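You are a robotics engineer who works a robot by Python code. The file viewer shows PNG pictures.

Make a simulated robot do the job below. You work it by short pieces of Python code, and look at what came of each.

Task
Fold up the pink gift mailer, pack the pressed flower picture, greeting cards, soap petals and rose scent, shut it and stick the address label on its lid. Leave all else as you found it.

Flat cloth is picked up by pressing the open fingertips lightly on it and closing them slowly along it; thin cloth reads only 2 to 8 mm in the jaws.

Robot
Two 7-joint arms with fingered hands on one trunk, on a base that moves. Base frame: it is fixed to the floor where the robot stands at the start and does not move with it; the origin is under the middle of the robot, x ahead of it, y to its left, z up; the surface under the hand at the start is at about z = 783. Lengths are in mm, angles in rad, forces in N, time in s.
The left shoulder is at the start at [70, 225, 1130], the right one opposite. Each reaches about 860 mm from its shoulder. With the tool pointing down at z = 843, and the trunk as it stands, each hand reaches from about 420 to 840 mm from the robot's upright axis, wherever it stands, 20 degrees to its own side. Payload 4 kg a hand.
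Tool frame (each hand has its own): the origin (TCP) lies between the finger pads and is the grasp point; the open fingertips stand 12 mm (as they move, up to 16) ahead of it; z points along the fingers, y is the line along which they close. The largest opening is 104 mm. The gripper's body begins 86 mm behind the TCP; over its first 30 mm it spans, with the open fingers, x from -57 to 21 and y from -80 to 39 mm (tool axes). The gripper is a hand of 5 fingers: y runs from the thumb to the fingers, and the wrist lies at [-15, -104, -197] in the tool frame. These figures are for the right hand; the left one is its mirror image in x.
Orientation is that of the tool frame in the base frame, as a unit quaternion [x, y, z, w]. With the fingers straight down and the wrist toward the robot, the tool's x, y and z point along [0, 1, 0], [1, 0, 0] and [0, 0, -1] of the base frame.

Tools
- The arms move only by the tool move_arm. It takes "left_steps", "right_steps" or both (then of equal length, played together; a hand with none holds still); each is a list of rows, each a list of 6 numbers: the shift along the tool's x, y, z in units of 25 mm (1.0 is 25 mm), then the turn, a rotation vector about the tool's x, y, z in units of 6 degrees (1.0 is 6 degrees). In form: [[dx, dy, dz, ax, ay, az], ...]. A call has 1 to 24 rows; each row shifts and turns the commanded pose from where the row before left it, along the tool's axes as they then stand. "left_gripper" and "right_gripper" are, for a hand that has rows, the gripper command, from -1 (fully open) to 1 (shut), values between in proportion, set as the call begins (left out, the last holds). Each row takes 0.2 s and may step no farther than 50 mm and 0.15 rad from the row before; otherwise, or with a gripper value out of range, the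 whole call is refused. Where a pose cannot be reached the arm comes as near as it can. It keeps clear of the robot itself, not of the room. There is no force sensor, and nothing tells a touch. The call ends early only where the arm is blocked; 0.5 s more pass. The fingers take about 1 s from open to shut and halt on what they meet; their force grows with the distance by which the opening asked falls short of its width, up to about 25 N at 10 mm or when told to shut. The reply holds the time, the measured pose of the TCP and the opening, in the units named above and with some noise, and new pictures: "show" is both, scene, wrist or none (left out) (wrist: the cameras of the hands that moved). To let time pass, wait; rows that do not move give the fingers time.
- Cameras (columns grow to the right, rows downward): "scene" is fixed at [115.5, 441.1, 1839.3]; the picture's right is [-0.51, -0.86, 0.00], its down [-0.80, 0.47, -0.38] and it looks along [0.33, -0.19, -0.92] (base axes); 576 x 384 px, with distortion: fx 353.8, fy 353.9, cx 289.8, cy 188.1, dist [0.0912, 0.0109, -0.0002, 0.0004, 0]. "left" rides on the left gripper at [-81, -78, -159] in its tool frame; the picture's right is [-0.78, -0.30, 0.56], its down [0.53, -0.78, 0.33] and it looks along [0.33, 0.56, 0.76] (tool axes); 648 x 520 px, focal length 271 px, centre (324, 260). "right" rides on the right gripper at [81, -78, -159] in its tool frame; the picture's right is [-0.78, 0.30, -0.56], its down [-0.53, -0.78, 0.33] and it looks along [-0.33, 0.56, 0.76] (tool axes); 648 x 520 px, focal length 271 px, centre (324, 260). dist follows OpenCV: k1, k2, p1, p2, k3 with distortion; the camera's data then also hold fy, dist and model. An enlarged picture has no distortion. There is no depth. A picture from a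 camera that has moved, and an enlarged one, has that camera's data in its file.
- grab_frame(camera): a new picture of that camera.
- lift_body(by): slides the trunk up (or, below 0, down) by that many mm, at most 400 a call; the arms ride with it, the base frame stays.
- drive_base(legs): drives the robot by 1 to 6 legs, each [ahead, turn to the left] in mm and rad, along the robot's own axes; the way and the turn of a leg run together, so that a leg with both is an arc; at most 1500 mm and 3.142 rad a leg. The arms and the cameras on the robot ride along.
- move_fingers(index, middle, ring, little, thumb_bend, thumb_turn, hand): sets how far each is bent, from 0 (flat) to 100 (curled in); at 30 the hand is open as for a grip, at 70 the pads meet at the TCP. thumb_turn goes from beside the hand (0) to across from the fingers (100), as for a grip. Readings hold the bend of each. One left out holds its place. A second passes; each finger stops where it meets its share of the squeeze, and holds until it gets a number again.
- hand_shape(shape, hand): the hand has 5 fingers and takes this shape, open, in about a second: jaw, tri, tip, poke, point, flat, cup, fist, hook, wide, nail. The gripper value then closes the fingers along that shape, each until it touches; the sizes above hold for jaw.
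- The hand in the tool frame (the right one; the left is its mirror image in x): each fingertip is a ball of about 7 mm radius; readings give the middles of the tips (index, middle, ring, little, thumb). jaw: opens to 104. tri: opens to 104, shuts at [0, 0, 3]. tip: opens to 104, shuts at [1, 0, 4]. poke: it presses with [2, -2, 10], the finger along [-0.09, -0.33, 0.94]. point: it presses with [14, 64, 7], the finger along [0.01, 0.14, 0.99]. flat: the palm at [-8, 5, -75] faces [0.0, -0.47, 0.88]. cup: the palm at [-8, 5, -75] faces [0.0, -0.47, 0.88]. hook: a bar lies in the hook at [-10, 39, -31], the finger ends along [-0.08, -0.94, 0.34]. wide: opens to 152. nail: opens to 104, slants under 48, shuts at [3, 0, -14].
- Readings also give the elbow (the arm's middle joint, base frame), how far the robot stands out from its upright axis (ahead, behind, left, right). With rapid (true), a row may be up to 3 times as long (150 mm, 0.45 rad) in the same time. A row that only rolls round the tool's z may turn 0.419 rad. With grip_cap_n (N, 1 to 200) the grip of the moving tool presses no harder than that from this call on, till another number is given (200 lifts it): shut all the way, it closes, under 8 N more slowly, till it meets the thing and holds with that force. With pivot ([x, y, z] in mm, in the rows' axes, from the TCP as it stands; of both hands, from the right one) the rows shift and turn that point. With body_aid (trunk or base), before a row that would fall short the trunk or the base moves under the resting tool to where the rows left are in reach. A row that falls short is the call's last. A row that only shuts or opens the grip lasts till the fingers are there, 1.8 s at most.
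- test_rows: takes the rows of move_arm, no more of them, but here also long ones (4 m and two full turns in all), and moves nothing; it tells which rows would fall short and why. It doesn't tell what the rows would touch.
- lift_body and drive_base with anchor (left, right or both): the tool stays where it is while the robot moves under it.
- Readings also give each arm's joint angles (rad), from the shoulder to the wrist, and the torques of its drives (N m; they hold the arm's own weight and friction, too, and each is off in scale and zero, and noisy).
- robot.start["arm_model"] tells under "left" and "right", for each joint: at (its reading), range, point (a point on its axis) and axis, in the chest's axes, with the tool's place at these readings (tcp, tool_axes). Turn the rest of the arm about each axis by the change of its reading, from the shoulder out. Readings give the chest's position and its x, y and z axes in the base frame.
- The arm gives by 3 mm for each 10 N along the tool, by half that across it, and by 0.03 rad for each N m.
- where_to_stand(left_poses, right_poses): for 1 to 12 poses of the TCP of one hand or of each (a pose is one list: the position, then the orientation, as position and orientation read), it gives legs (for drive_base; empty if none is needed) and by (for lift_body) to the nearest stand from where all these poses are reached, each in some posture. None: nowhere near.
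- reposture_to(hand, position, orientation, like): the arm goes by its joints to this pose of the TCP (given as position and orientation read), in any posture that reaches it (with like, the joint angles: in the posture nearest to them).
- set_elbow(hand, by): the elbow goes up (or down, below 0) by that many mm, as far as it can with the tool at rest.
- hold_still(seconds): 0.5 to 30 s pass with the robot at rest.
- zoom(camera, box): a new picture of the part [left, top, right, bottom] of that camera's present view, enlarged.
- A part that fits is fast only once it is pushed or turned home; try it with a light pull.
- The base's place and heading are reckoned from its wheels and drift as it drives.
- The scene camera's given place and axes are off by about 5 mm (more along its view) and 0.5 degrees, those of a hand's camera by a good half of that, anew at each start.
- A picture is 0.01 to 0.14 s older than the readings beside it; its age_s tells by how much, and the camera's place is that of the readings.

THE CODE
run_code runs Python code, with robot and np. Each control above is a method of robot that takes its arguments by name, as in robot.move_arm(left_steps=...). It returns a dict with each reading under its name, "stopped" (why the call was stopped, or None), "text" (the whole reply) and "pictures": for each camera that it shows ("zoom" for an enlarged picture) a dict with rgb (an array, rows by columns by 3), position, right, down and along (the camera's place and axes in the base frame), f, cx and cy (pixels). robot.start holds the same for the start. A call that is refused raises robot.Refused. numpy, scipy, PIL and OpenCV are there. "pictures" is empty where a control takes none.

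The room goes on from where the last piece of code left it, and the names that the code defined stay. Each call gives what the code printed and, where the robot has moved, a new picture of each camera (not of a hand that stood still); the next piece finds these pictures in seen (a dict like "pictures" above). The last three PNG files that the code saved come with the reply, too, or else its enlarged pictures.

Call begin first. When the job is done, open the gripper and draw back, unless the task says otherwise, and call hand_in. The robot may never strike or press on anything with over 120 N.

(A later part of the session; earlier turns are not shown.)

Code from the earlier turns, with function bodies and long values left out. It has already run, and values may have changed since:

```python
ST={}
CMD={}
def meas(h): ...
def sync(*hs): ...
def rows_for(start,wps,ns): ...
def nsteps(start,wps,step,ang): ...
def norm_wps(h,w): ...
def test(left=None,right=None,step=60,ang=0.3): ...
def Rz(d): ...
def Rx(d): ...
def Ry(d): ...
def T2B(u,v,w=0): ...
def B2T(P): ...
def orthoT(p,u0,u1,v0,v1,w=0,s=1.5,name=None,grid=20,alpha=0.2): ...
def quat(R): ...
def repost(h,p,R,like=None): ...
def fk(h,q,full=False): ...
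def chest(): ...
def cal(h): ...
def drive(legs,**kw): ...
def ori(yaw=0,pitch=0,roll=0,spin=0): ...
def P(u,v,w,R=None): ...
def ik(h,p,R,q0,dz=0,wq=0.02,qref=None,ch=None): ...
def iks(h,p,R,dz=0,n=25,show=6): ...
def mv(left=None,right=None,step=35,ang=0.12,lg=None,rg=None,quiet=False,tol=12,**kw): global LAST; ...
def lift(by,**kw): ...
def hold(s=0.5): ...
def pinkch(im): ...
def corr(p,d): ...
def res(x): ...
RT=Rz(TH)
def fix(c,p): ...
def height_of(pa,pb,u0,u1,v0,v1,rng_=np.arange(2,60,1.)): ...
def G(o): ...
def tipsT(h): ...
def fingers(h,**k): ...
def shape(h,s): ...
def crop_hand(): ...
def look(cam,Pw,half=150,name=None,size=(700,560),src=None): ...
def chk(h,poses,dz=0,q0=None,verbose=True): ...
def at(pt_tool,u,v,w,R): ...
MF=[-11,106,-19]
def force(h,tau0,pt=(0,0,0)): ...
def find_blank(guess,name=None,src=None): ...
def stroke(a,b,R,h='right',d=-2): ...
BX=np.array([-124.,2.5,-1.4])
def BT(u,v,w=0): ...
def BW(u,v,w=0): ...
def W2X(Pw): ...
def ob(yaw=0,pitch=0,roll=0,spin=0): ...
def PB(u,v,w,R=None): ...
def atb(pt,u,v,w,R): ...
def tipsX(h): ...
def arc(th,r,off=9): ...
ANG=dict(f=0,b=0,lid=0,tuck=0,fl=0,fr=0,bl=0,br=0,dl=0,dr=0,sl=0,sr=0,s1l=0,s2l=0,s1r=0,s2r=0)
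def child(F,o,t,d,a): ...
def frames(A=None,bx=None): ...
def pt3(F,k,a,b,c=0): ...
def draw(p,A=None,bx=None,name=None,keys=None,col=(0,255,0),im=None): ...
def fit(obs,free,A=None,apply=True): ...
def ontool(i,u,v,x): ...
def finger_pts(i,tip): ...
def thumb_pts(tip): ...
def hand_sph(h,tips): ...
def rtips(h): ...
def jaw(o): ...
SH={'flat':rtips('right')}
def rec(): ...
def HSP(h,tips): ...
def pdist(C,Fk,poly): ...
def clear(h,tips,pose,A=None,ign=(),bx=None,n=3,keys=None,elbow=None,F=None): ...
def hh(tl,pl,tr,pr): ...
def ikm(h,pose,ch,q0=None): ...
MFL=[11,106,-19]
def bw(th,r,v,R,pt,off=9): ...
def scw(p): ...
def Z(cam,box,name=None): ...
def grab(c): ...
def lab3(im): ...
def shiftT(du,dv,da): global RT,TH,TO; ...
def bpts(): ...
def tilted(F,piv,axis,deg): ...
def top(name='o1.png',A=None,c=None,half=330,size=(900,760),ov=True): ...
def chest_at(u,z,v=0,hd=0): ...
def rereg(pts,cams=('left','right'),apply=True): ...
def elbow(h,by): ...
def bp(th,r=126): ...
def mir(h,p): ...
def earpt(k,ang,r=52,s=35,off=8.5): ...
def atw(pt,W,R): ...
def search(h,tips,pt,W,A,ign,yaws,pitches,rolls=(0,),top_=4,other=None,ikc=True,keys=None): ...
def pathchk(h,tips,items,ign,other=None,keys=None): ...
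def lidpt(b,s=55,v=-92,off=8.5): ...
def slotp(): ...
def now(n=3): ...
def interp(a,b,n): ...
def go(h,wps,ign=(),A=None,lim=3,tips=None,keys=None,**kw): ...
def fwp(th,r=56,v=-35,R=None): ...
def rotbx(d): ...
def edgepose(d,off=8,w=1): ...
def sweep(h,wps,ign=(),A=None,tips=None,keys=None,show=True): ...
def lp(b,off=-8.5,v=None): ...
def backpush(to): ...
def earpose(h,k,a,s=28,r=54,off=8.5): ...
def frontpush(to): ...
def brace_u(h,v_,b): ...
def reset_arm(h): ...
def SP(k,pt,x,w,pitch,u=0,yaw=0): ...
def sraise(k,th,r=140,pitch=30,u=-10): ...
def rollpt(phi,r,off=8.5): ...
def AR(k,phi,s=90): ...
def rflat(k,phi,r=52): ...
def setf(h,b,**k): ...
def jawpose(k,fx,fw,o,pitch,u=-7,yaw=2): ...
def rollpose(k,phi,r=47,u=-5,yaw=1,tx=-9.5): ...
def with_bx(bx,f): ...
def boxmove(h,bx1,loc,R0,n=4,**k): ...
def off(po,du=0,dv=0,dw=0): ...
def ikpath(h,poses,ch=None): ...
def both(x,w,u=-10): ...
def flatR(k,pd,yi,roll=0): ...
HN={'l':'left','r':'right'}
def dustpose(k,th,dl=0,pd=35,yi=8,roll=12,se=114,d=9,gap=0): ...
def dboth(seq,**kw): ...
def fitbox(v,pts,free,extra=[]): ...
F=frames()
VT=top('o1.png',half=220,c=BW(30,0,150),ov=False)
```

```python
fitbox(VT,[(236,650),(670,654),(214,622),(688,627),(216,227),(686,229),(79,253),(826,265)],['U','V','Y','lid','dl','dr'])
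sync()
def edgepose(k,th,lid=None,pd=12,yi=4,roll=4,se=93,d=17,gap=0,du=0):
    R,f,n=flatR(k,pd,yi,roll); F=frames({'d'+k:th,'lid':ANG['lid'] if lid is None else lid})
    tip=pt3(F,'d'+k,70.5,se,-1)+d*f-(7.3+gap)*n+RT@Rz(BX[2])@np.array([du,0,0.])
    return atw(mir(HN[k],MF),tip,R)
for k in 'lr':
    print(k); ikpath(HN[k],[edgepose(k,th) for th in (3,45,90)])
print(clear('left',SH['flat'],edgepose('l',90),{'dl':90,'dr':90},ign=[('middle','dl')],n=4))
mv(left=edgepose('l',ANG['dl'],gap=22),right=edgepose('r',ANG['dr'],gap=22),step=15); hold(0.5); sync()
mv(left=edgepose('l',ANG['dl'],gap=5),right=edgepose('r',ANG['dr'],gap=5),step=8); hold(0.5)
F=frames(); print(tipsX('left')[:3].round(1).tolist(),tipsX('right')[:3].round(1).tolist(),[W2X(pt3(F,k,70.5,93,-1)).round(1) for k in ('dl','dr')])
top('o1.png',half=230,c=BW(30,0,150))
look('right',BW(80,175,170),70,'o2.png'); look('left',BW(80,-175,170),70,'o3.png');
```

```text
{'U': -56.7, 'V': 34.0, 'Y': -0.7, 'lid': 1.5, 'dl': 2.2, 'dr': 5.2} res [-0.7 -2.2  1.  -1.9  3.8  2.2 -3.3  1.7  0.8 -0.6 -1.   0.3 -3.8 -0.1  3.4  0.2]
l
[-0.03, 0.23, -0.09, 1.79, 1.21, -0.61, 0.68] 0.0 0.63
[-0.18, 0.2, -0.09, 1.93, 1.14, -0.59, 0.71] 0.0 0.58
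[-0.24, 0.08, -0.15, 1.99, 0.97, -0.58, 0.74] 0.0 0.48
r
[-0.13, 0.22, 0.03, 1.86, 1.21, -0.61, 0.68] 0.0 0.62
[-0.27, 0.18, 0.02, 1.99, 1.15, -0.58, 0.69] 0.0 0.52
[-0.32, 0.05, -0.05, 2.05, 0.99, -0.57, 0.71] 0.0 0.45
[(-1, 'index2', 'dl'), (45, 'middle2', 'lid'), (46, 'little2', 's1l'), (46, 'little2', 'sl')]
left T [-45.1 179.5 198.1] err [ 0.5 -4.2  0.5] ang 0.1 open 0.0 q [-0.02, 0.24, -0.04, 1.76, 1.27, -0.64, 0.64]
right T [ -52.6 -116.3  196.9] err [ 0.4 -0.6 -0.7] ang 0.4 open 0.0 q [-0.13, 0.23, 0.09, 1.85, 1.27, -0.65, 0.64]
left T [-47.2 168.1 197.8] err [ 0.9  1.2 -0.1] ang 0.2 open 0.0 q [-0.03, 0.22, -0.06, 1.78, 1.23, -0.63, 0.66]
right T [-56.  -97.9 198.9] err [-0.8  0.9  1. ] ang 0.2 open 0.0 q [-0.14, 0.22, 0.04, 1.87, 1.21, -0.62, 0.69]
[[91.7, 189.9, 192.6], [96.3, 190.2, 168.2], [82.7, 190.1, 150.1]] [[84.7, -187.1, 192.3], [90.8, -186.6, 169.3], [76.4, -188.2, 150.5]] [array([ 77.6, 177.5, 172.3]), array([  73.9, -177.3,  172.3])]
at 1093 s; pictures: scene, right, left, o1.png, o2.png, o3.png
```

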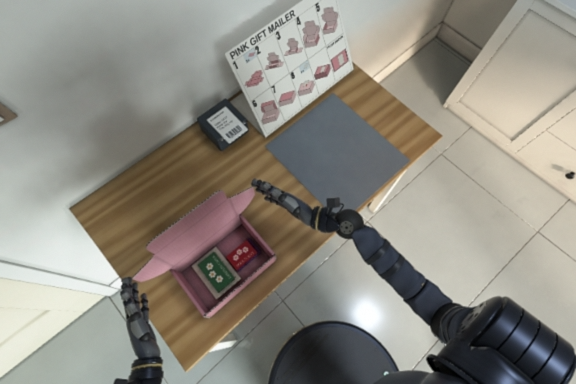

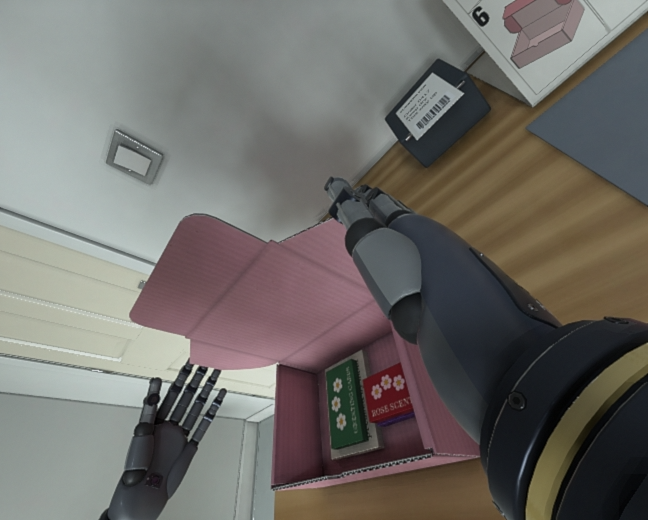

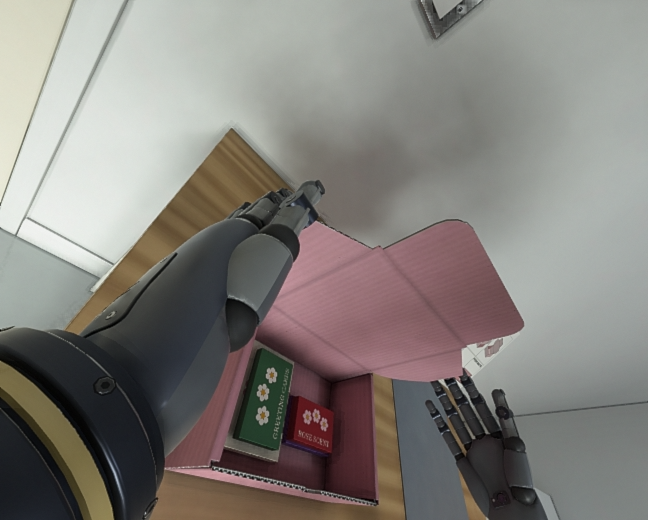

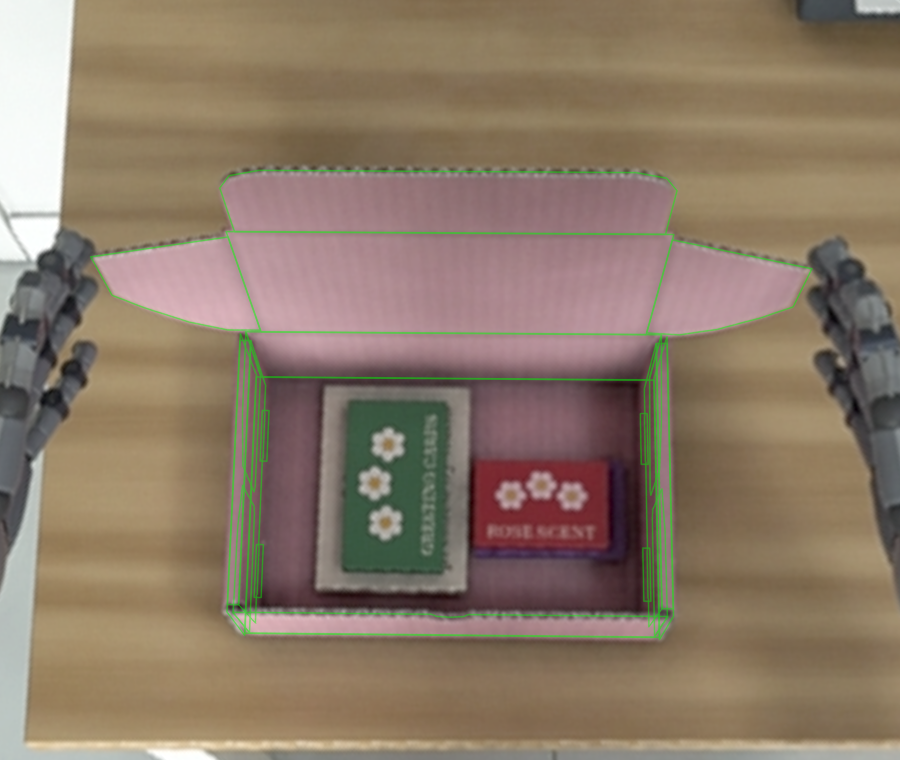

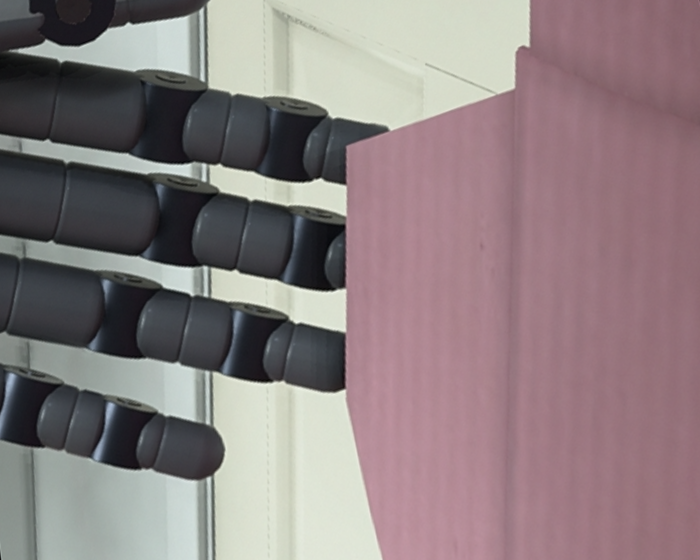

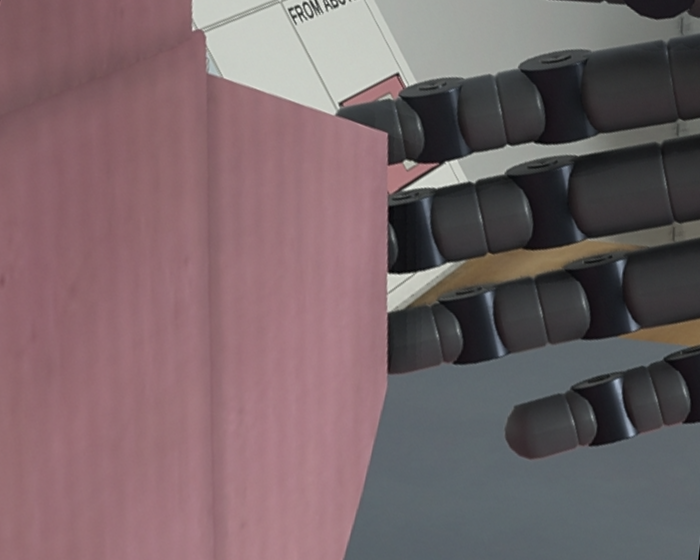

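```python
hold(0.5); tl=np.array(ST['left_joint torques']); tr=np.array(ST['right_joint torques'])
L0=edgepose('l',ANG['dl']); R0=edgepose('r',ANG['dr'])
for din,du in ((0,0),(2.5,-2),(4.5,-7),(6.5,-13)):
    mv(left=off(L0,du,-din-1,0),right=off(R0,du,din-0.5,0),step=3,quiet=True); hold(0.5)
    print(din,du,tipsX('left')[1].round(1),tipsX('right')[1].round(1),force('left',tl,MFL).round(1),force('right',tr,MF).round(1))
VT=top('o1.png',half=230,c=BW(30,0,150))
look('right',BW(70,175,170),70,'o2.png'); look('left',BW(70,-175,170),70,'o3.png');
```

```text
0 0 [ 95.  183.8 167.4] [  89.2 -181.4  169.9] [ 1.  -0.  -0.3] [ 3.4  0.7 -0.6]
2.5 -2 [ 92.9 182.6 167.2] [  87.8 -181.3  170. ] [ 0.7 -0.5 -0.4] [ 0.9  0.6 -0.4]
4.5 -7 [ 88.8 181.6 168. ] [  84.4 -178.4  169.3] [-1.6 -0.9 -0.1] [ 3.4  2.7 -1.7]
6.5 -13 [ 82.  180.4 167.3] [  78.1 -178.7  168.6] [-0.1 -2.4 -0.4] [-2.4  2.6  0.5]
at 1099 s; pictures: scene, right, left, o1.png, o2.png, o3.png
```

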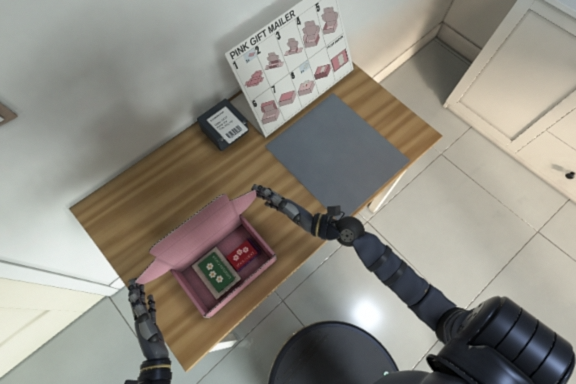

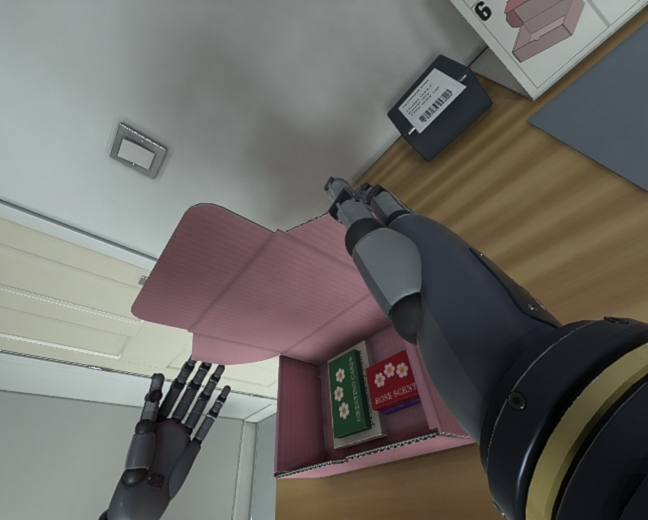

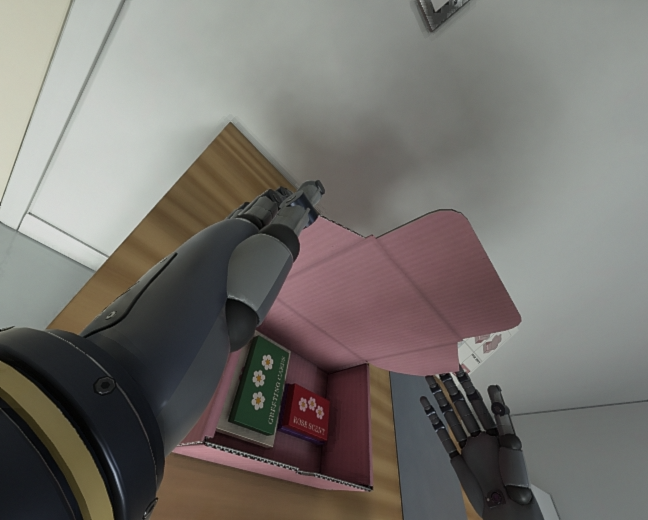

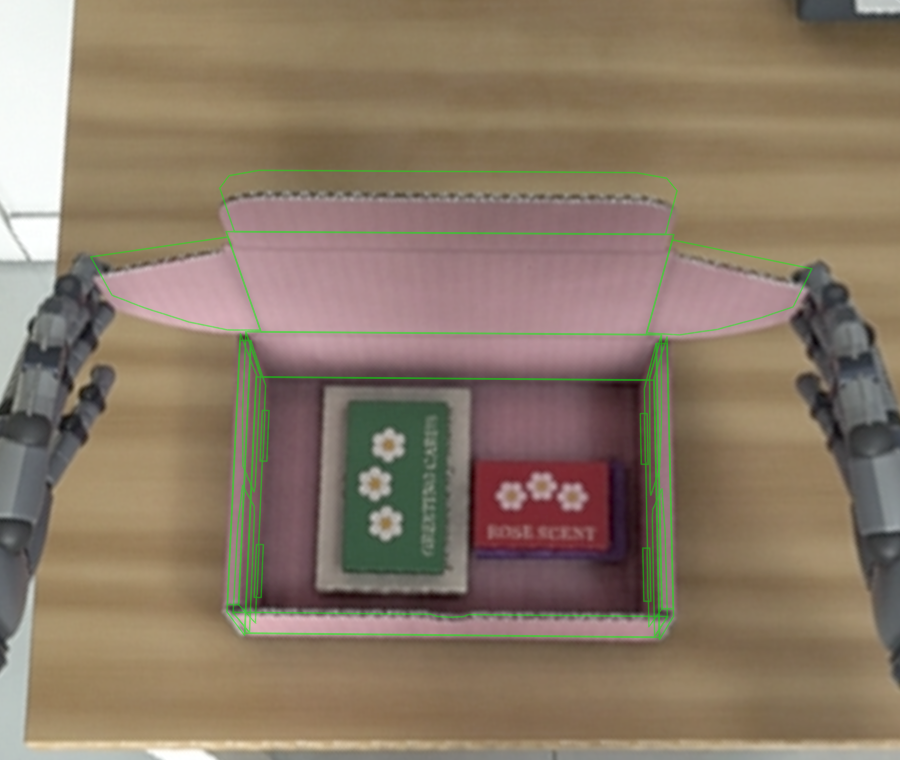

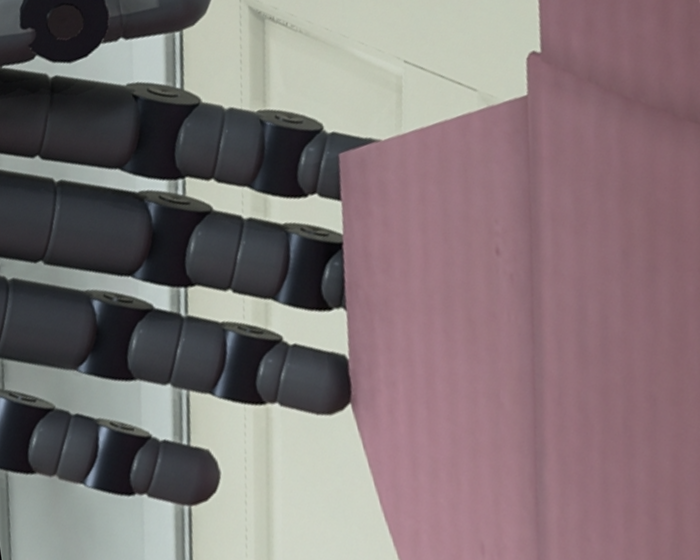

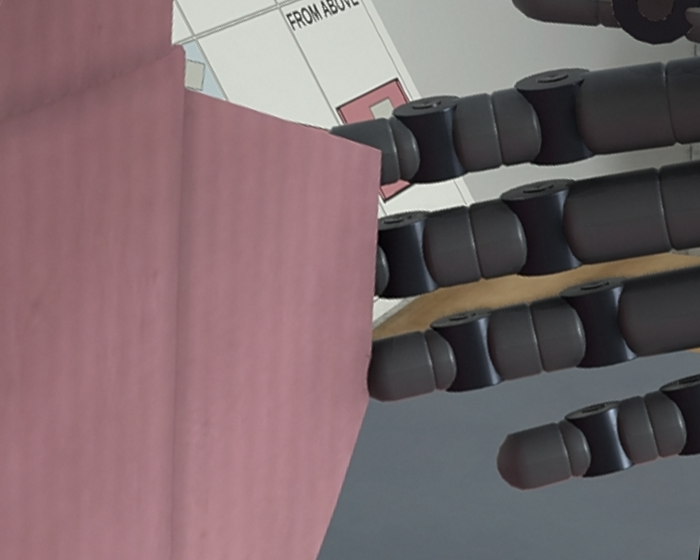

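```python
for din,du in ((10,-13),(13,-14),(16,-15),(19,-16)):
    mv(left=off(L0,du,-din-1,0),right=off(R0,du,din-0.5,0),step=3,quiet=True); hold(0.5)
    print(din,du,tipsX('left')[1].round(1),tipsX('right')[1].round(1),force('left',tl,MFL).round(1),force('right',tr,MF).round(1))
VT=top('o1.png',half=230,c=BW(30,0,150))
look('right',BW(60,170,170),80,'o2.png'); look('left',BW(60,-170,170),80,'o3.png');
```

```text
10 -13 [ 83.6 178.9 168.5] [  77.3 -179.   170.6] [-4.1 -4.5  1.1] [-0.8  5.8 -0.4]
13 -14 [ 81.3 180.  167.5] [  76.1 -177.6  170.1] [-6.2 -6.8  2. ] [-0.8  8.6  0.7]
16 -15 [ 80.  170.3 167.5] [  76.4 -167.5  169.1] [-0.3 -3.7 -0.4] [ 3.   4.8 -0.5]
19 -16 [ 79.5 166.9 168.7] [  73.8 -167.   170.4] [-0.9 -2.2 -0.4] [-0.5  2.8 -0. ]
at 1105 s; pictures: scene, right, left, o1.png, o2.png, o3.png
```

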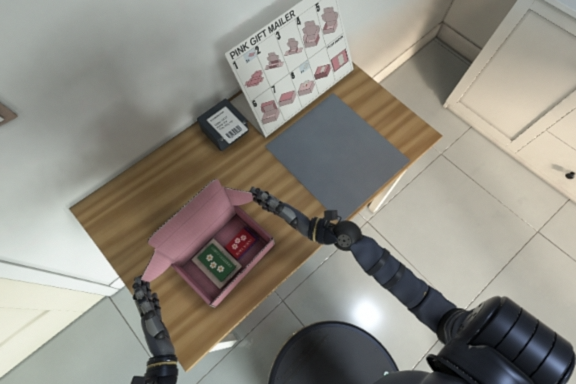

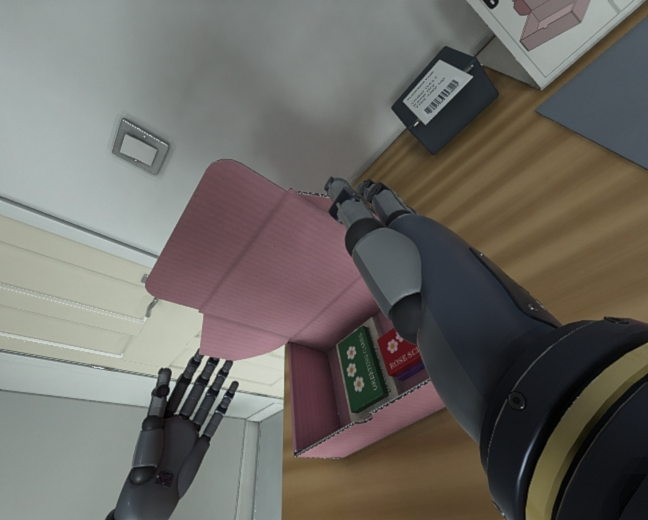

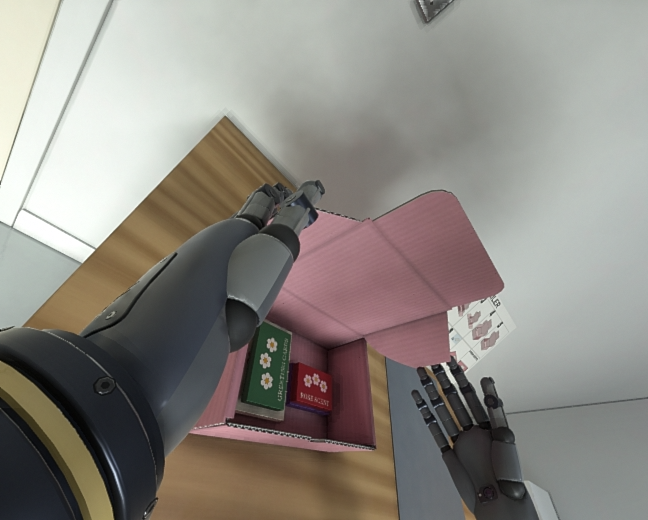

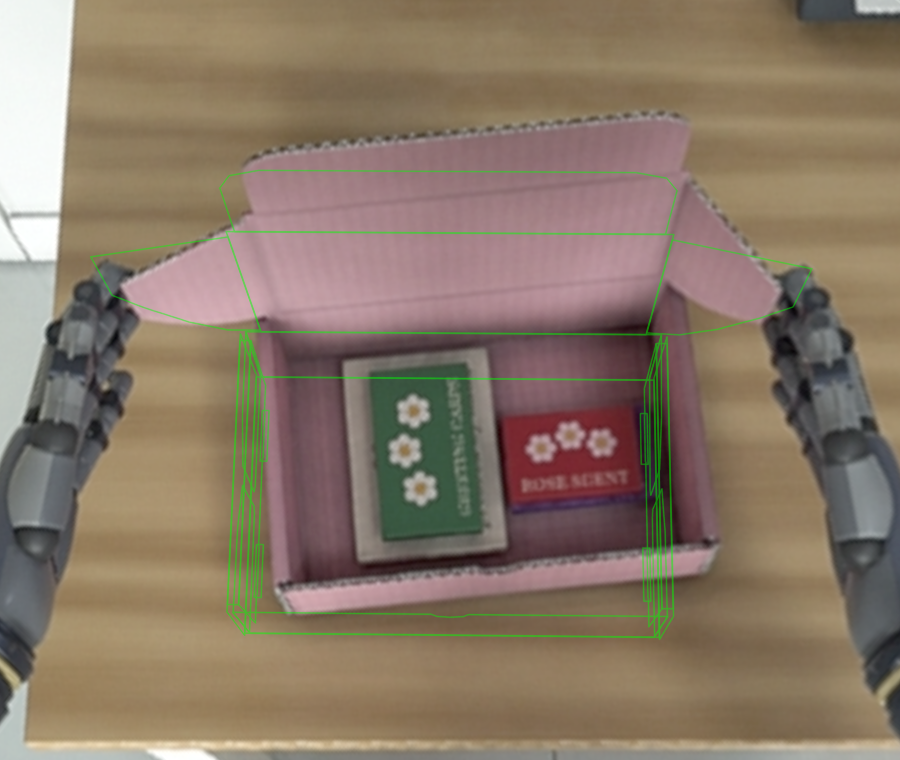

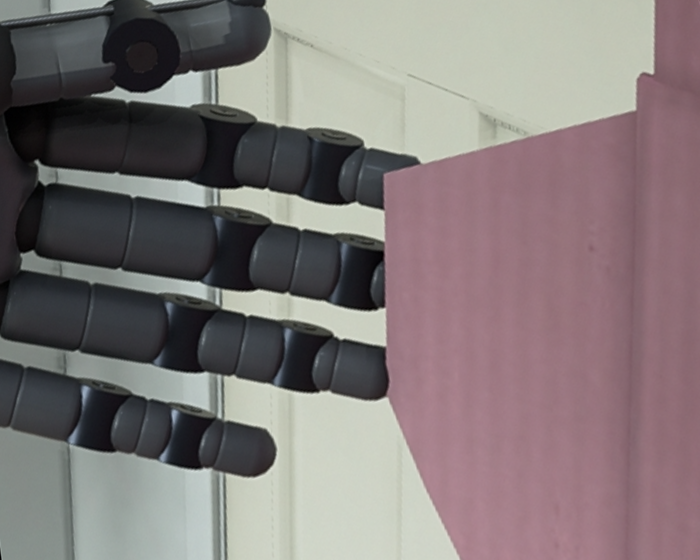

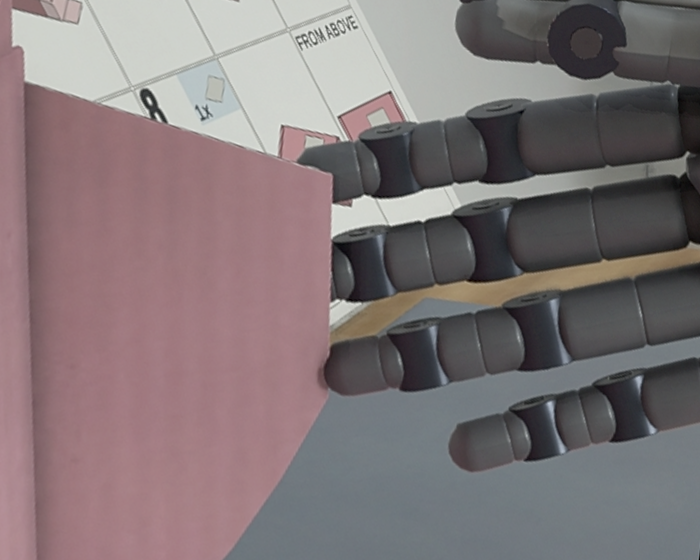

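```python
fitbox(VT,[(290,614),(710,572),(274,588),(718,541),(247,214),(688,173),(121,285),(783,287)],['U','V','Y','lid','dl','dr'])
F=frames()
for k in 'lr': print(k,'tip',B2T(meas(HN[k])[0]+meas(HN[k])[1]@mir(HN[k],MF)).round(1),'cmd',B2T(CMD[HN[k]][0]+CMD[HN[k]][1]@mir(HN[k],MF)).round(1),'edge',B2T(pt3(F,'d'+k,70.5,93,-1)).round(1))
BX[:]=[-45,32,0]; ANG['lid']=1
print([B2T(p[0]+p[1]@mir(HN[k],MF)).round(1) for k,p in (('l',edgepose('l',19,gap=-5,d=15)),('r',edgepose('r',52,gap=-5,d=17)))])
```

```text
{'U': -31.4, 'V': 16.2, 'Y': 5.8, 'lid': 3.1, 'dl': 16.4, 'dr': 52.5} res [ 1.2 -1.3 -7.3 -1.7  4.2  0.5  1.   2.2 -0.5  0.   0.9 -2.9 -2.1  0.8  2.1  2.2]
l tip [ 24.5 199.6 168.8] cmd [ 24.4 195.4 168.6] edge [  8.5 196.1 171.8]
r tip [  15.2 -132.2  170.4] cmd [  16.7 -130.6  168.6] edge [   5.2 -131.6  170.9]
[array([ 28. , 206.2, 169.4]), array([  -3. , -119.1,  169.4])]
at 1105 s; pictures: none, as the robot has not moved
```

```python
seq=[(18,54),(17,65),(16,76),(15,86)]
mv(left=[edgepose('l',a,gap=-7,d=16) for a,b in seq],right=[edgepose('r',b,gap=-7,d=13) for a,b in seq],step=4,quiet=True); hold(0.5)
print(force('left',tl,MFL).round(1),force('right',tr,MF).round(1))
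VT=top('o1.png',A={'dl':15,'dr':86},half=230,c=BW(30,0,150))
look('right',BW(60,170,170),80,'o2.png'); look('left',BW(30,-110,170),90,'o3.png');
```

```text
[-0.4 -0.1 -0.4] [-9.1  0.7  1.4]
at 1110 s; pictures: scene, right, left, o1.png, o2.png, o3.png
```

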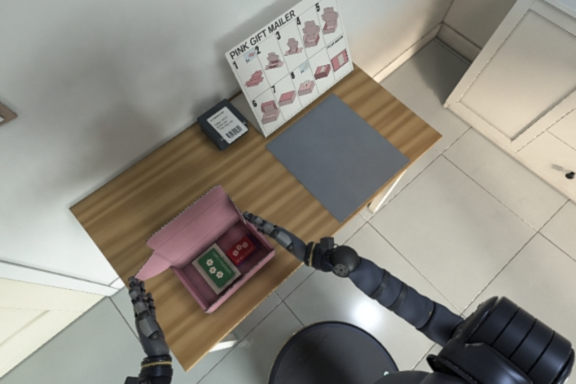

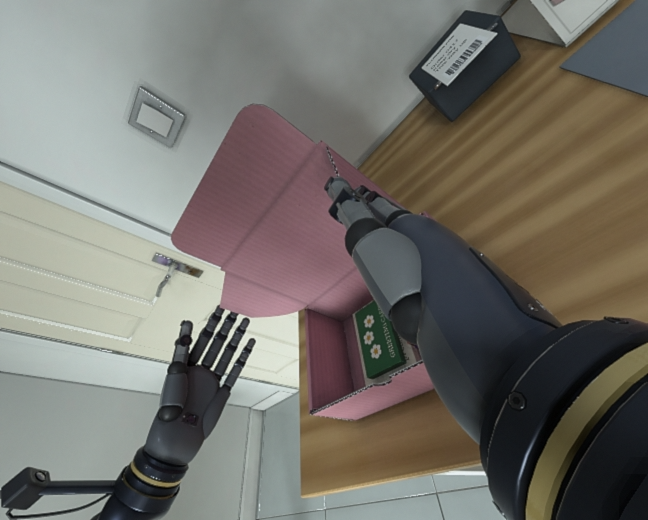

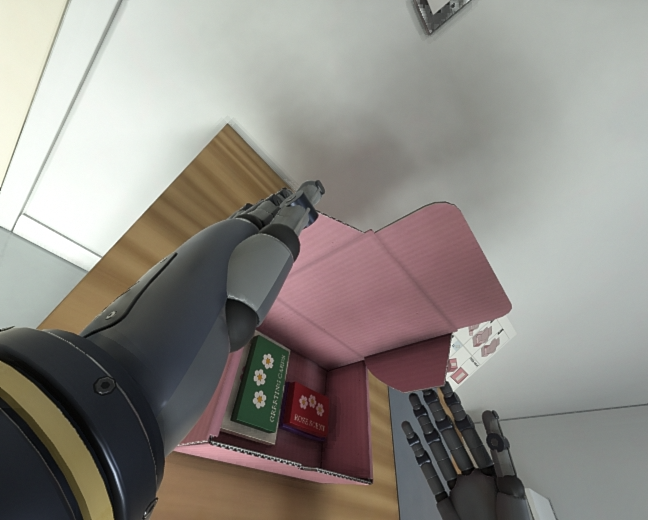

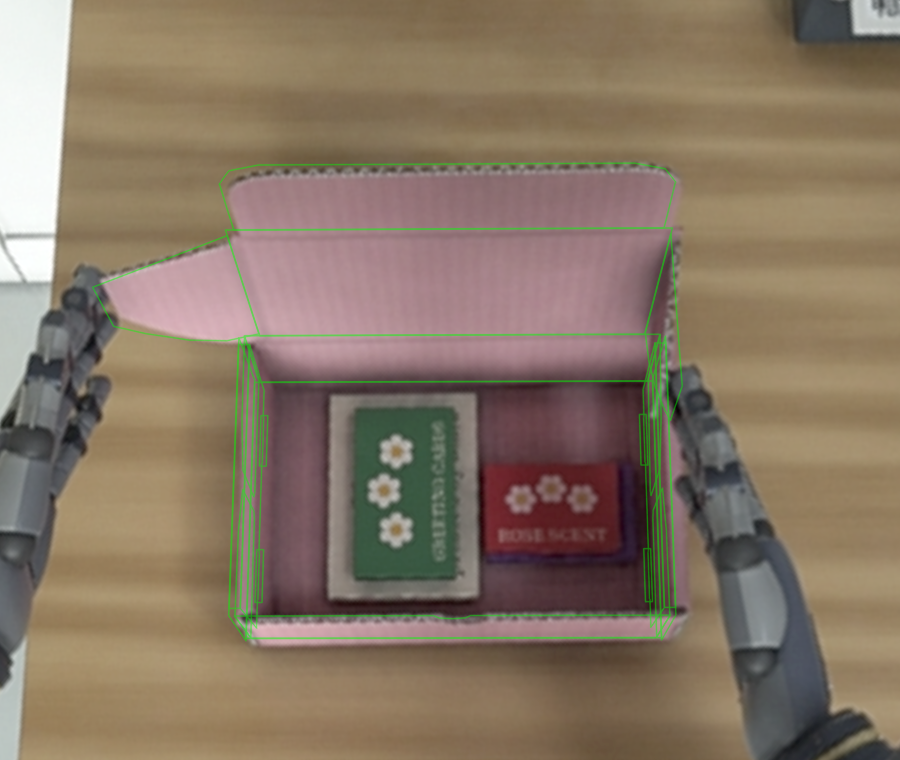

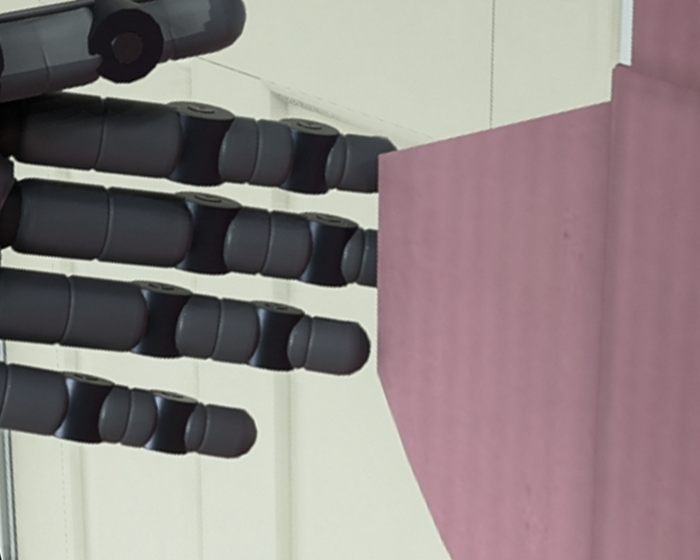

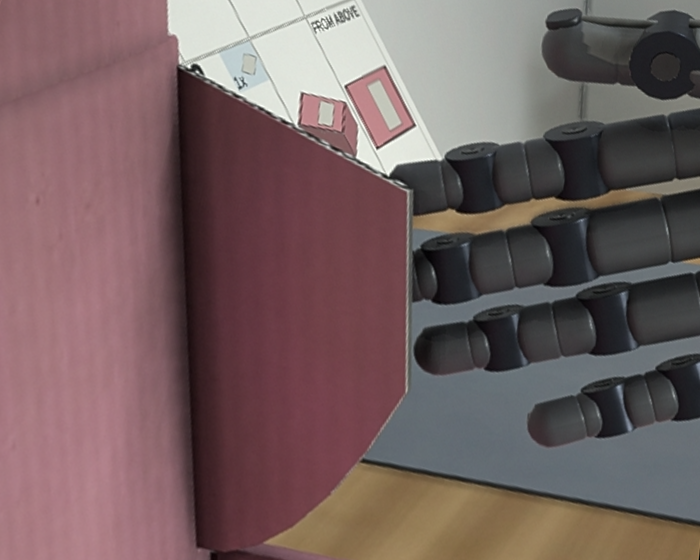

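```python
mv(left=[off(CMD['left'],0,4,0),off(CMD['left'],3,8,0),off(CMD['left'],6,18,0)],right=[off(CMD['right'],0,-20,0),off(CMD['right'],6,-42,0),off(CMD['right'],10,-62,0)],step=7,quiet=True); hold(0.7); sync()
VT=top('o1.png',half=220,c=BW(30,0,150),ov=False)
VL=look('left',BW(30,-130,170),90,'o3.png')
```

```text
at 1113 s; pictures: scene, right, left, o1.png, o3.png
```

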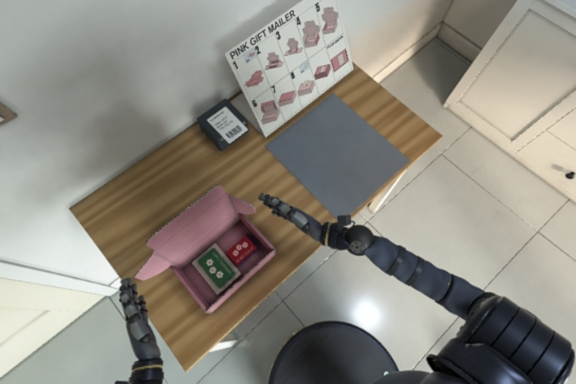

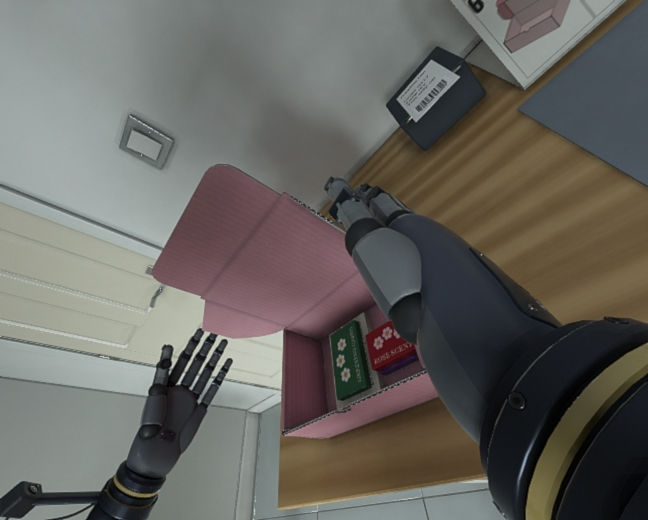

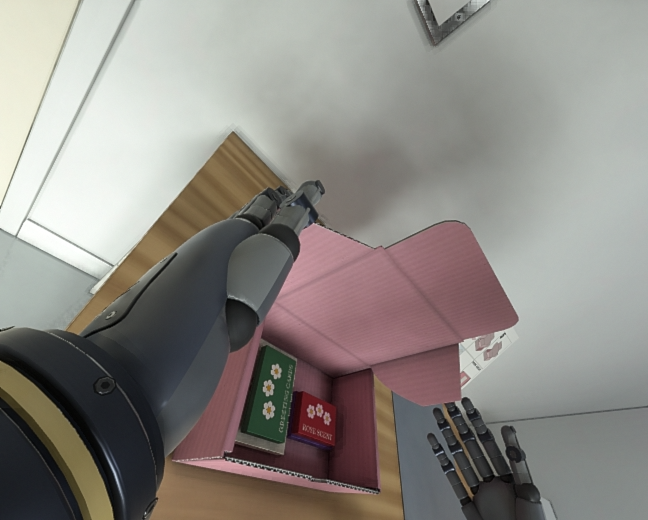

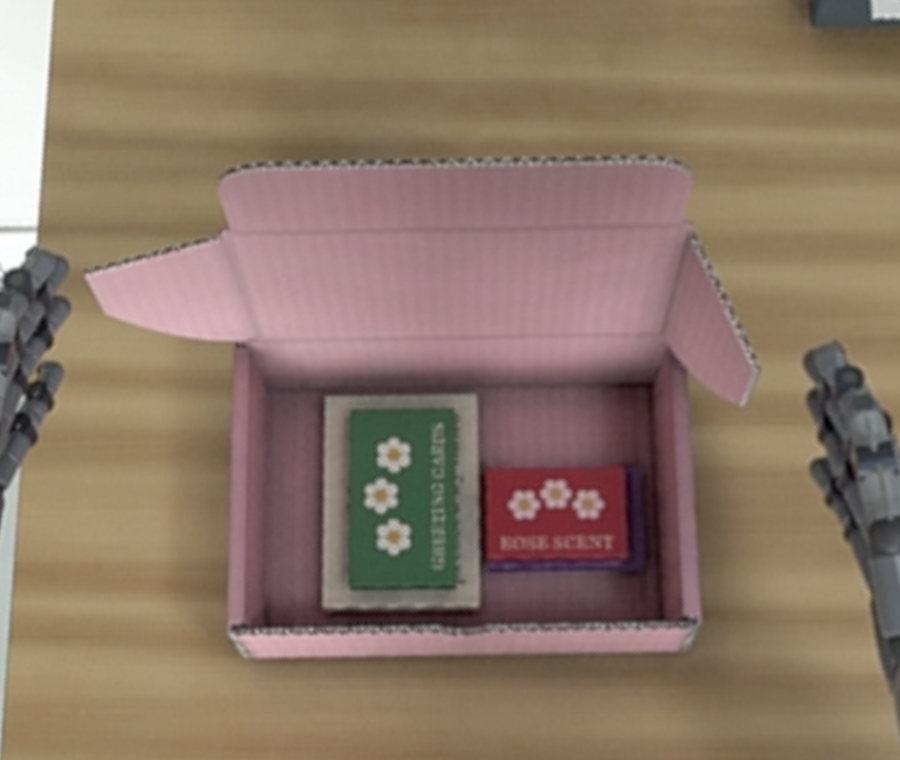

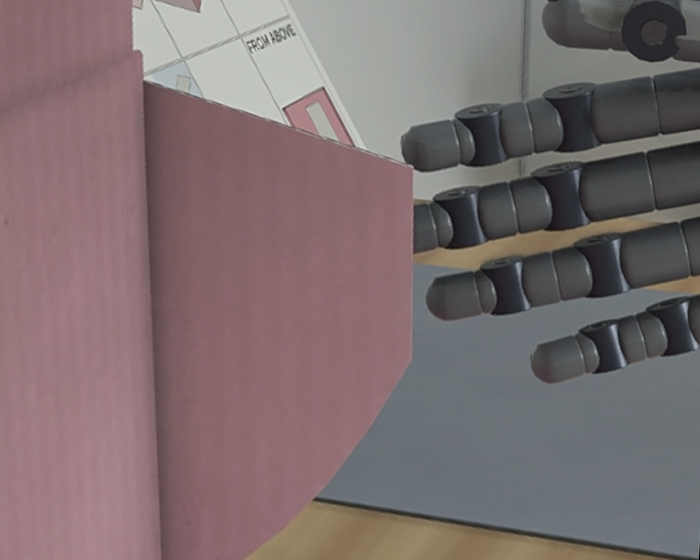

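```python
fitbox(VT,[(247,658),(685,651),(228,630),(702,621),(222,231),(690,225),(84,272),(760,368)],['U','V','Y','lid','dl','dr'])
def facepose(k,th,r=18,s=90,lid=None,pd=12,yi=0,roll=0,gap=0):
    R,f,n=flatR(k,pd,yi,roll); F=frames({'d'+k:th,'lid':ANG['lid'] if lid is None else lid})
    return atw(mir(HN[k],MF),pt3(F,'d'+k,r,s,-8.3-gap),R)
RA=facepose('r',88)
mv(left=edgepose('l',ANG['dl'],gap=3,d=16),right=off(RA,-8,-52,0),step=10,quiet=True); hold(0.5); sync()
tl=np.array(ST['left_joint torques']); tr=np.array(ST['right_joint torques'])
mv(left=[edgepose('l',ANG['dl'],gap=-4,d=16),edgepose('l',ANG['dl']+3,gap=-6,d=16),edgepose('l',ANG['dl']+6,gap=-8,d=16)],right=[off(RA,0,-30,0),off(RA,0,-14,0),off(RA,0,3,0)],step=5,quiet=True); hold(0.5)
print(tipsX('left')[1].round(1),tipsX('right')[1].round(1),force('left',tl,MFL).round(1),force('right',tr,MF).round(1))
VT=top('o1.png',A={'dl':12,'dr':88},half=230,c=BW(30,0,150))
look('right',BW(60,170,170),80,'o2.png'); look('left',BW(30,-110,170),90,'o3.png');
```

```text
{'U': -46.0, 'V': 26.6, 'Y': 0.9, 'lid': 1.6, 'dl': 6.4, 'dr': 63.0} res [ 0.2 -1.6 -1.2 -2.5  3.1  1.7 -3.2  2.1  1.2  0.3  1.  -2.9 -2.5  0.2  1.3  2.4]
[ 79.1 176.1 169.2] [  60.7 -115.2  171.1] [-3.6 -3.3  0.2] [ 5.5  5.1 -0.7]
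at 1119 s; pictures: scene, right, left, o1.png, o2.png, o3.png
```

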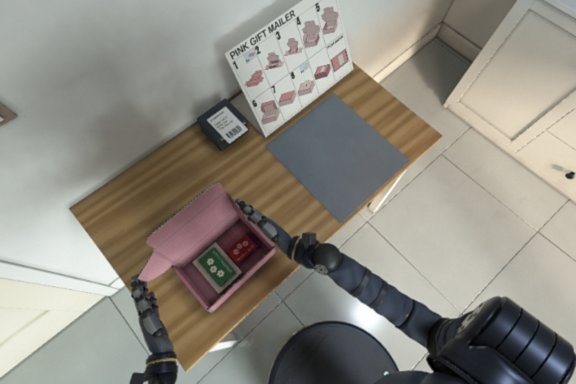

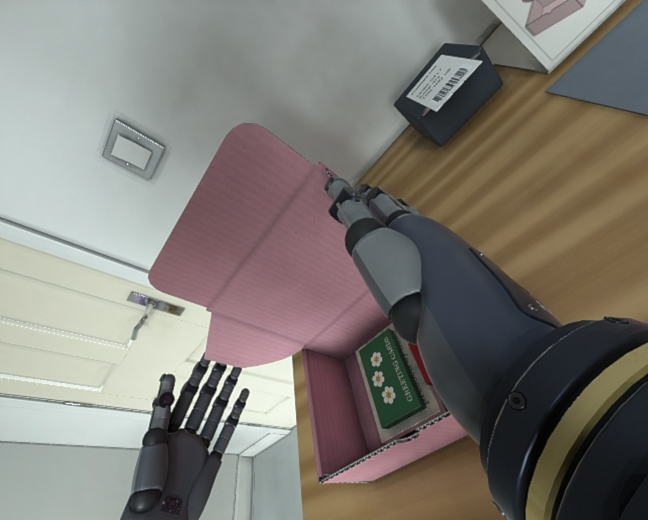

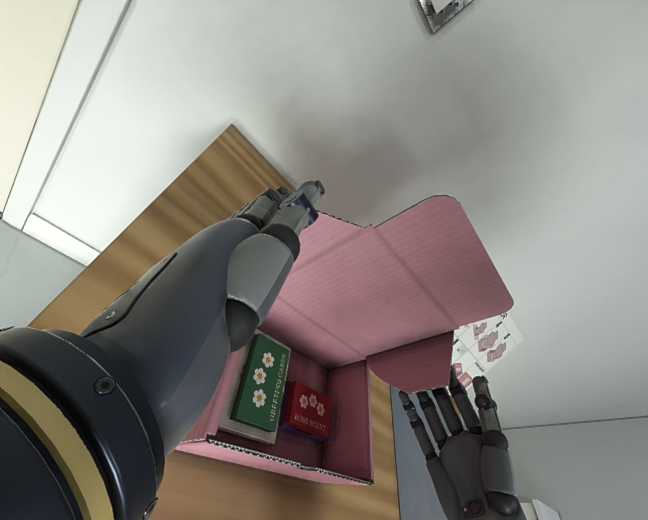

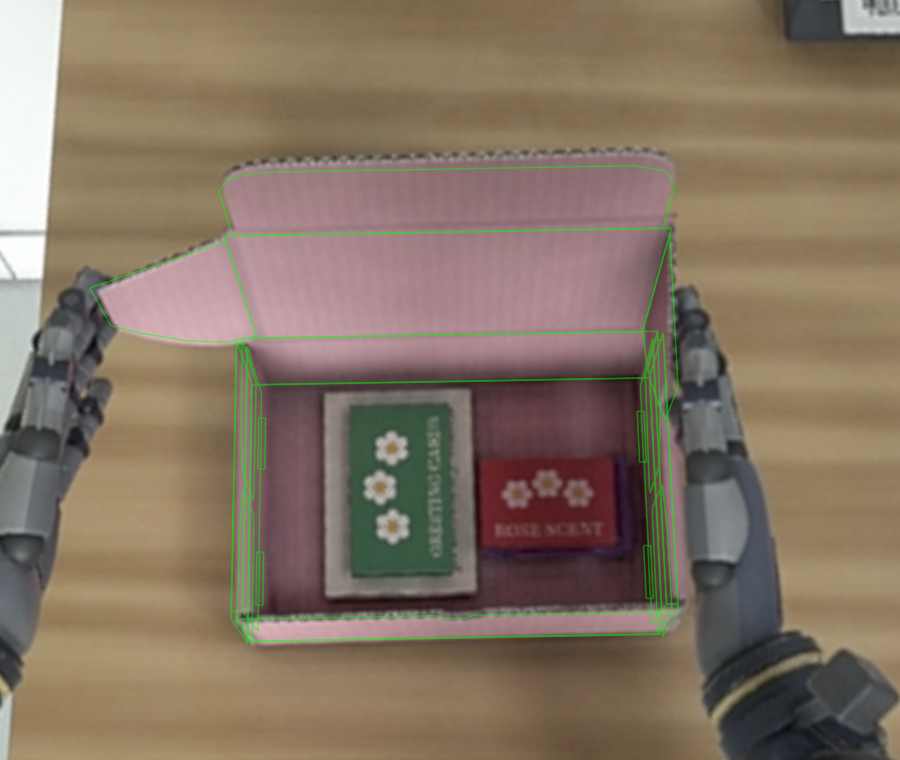

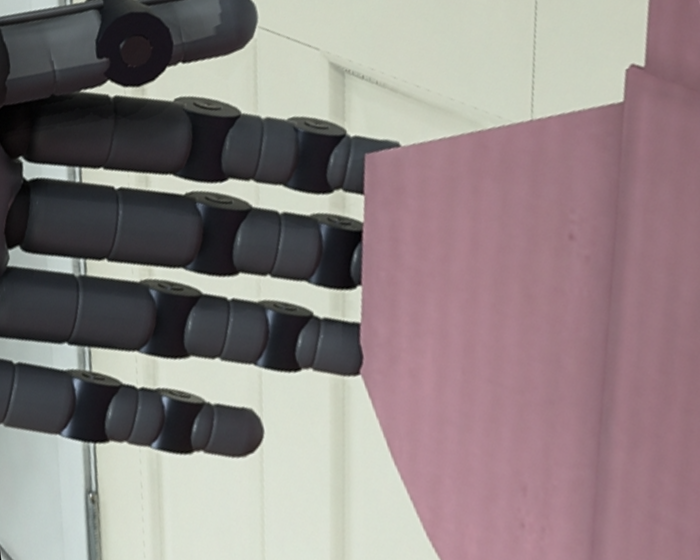

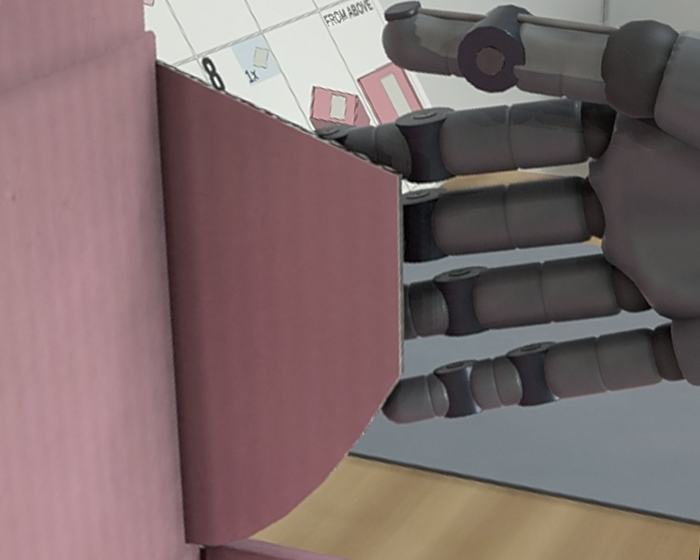

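```python
mv(left=[edgepose('l',a,gap=-9,d=16) for a in (18,25,33,42,52)],step=4,quiet=True); hold(0.5)
print(tipsX('left')[1].round(1),tipsX('right')[1].round(1),force('left',tl,MFL).round(1),force('right',tr,MF).round(1))
VT=top('o1.png',A={'dl':52,'dr':88},half=230,c=BW(30,0,150))
look('right',BW(40,150,170),90,'o2.png');
```

```text
[ 37.3 149.  168.7] [  61.3 -114.   170.7] [-6.6 -1.8 -0.1] [ 3.1  4.3 -0.1]
at 1123 s; pictures: scene, right, left, o1.png, o2.png
```

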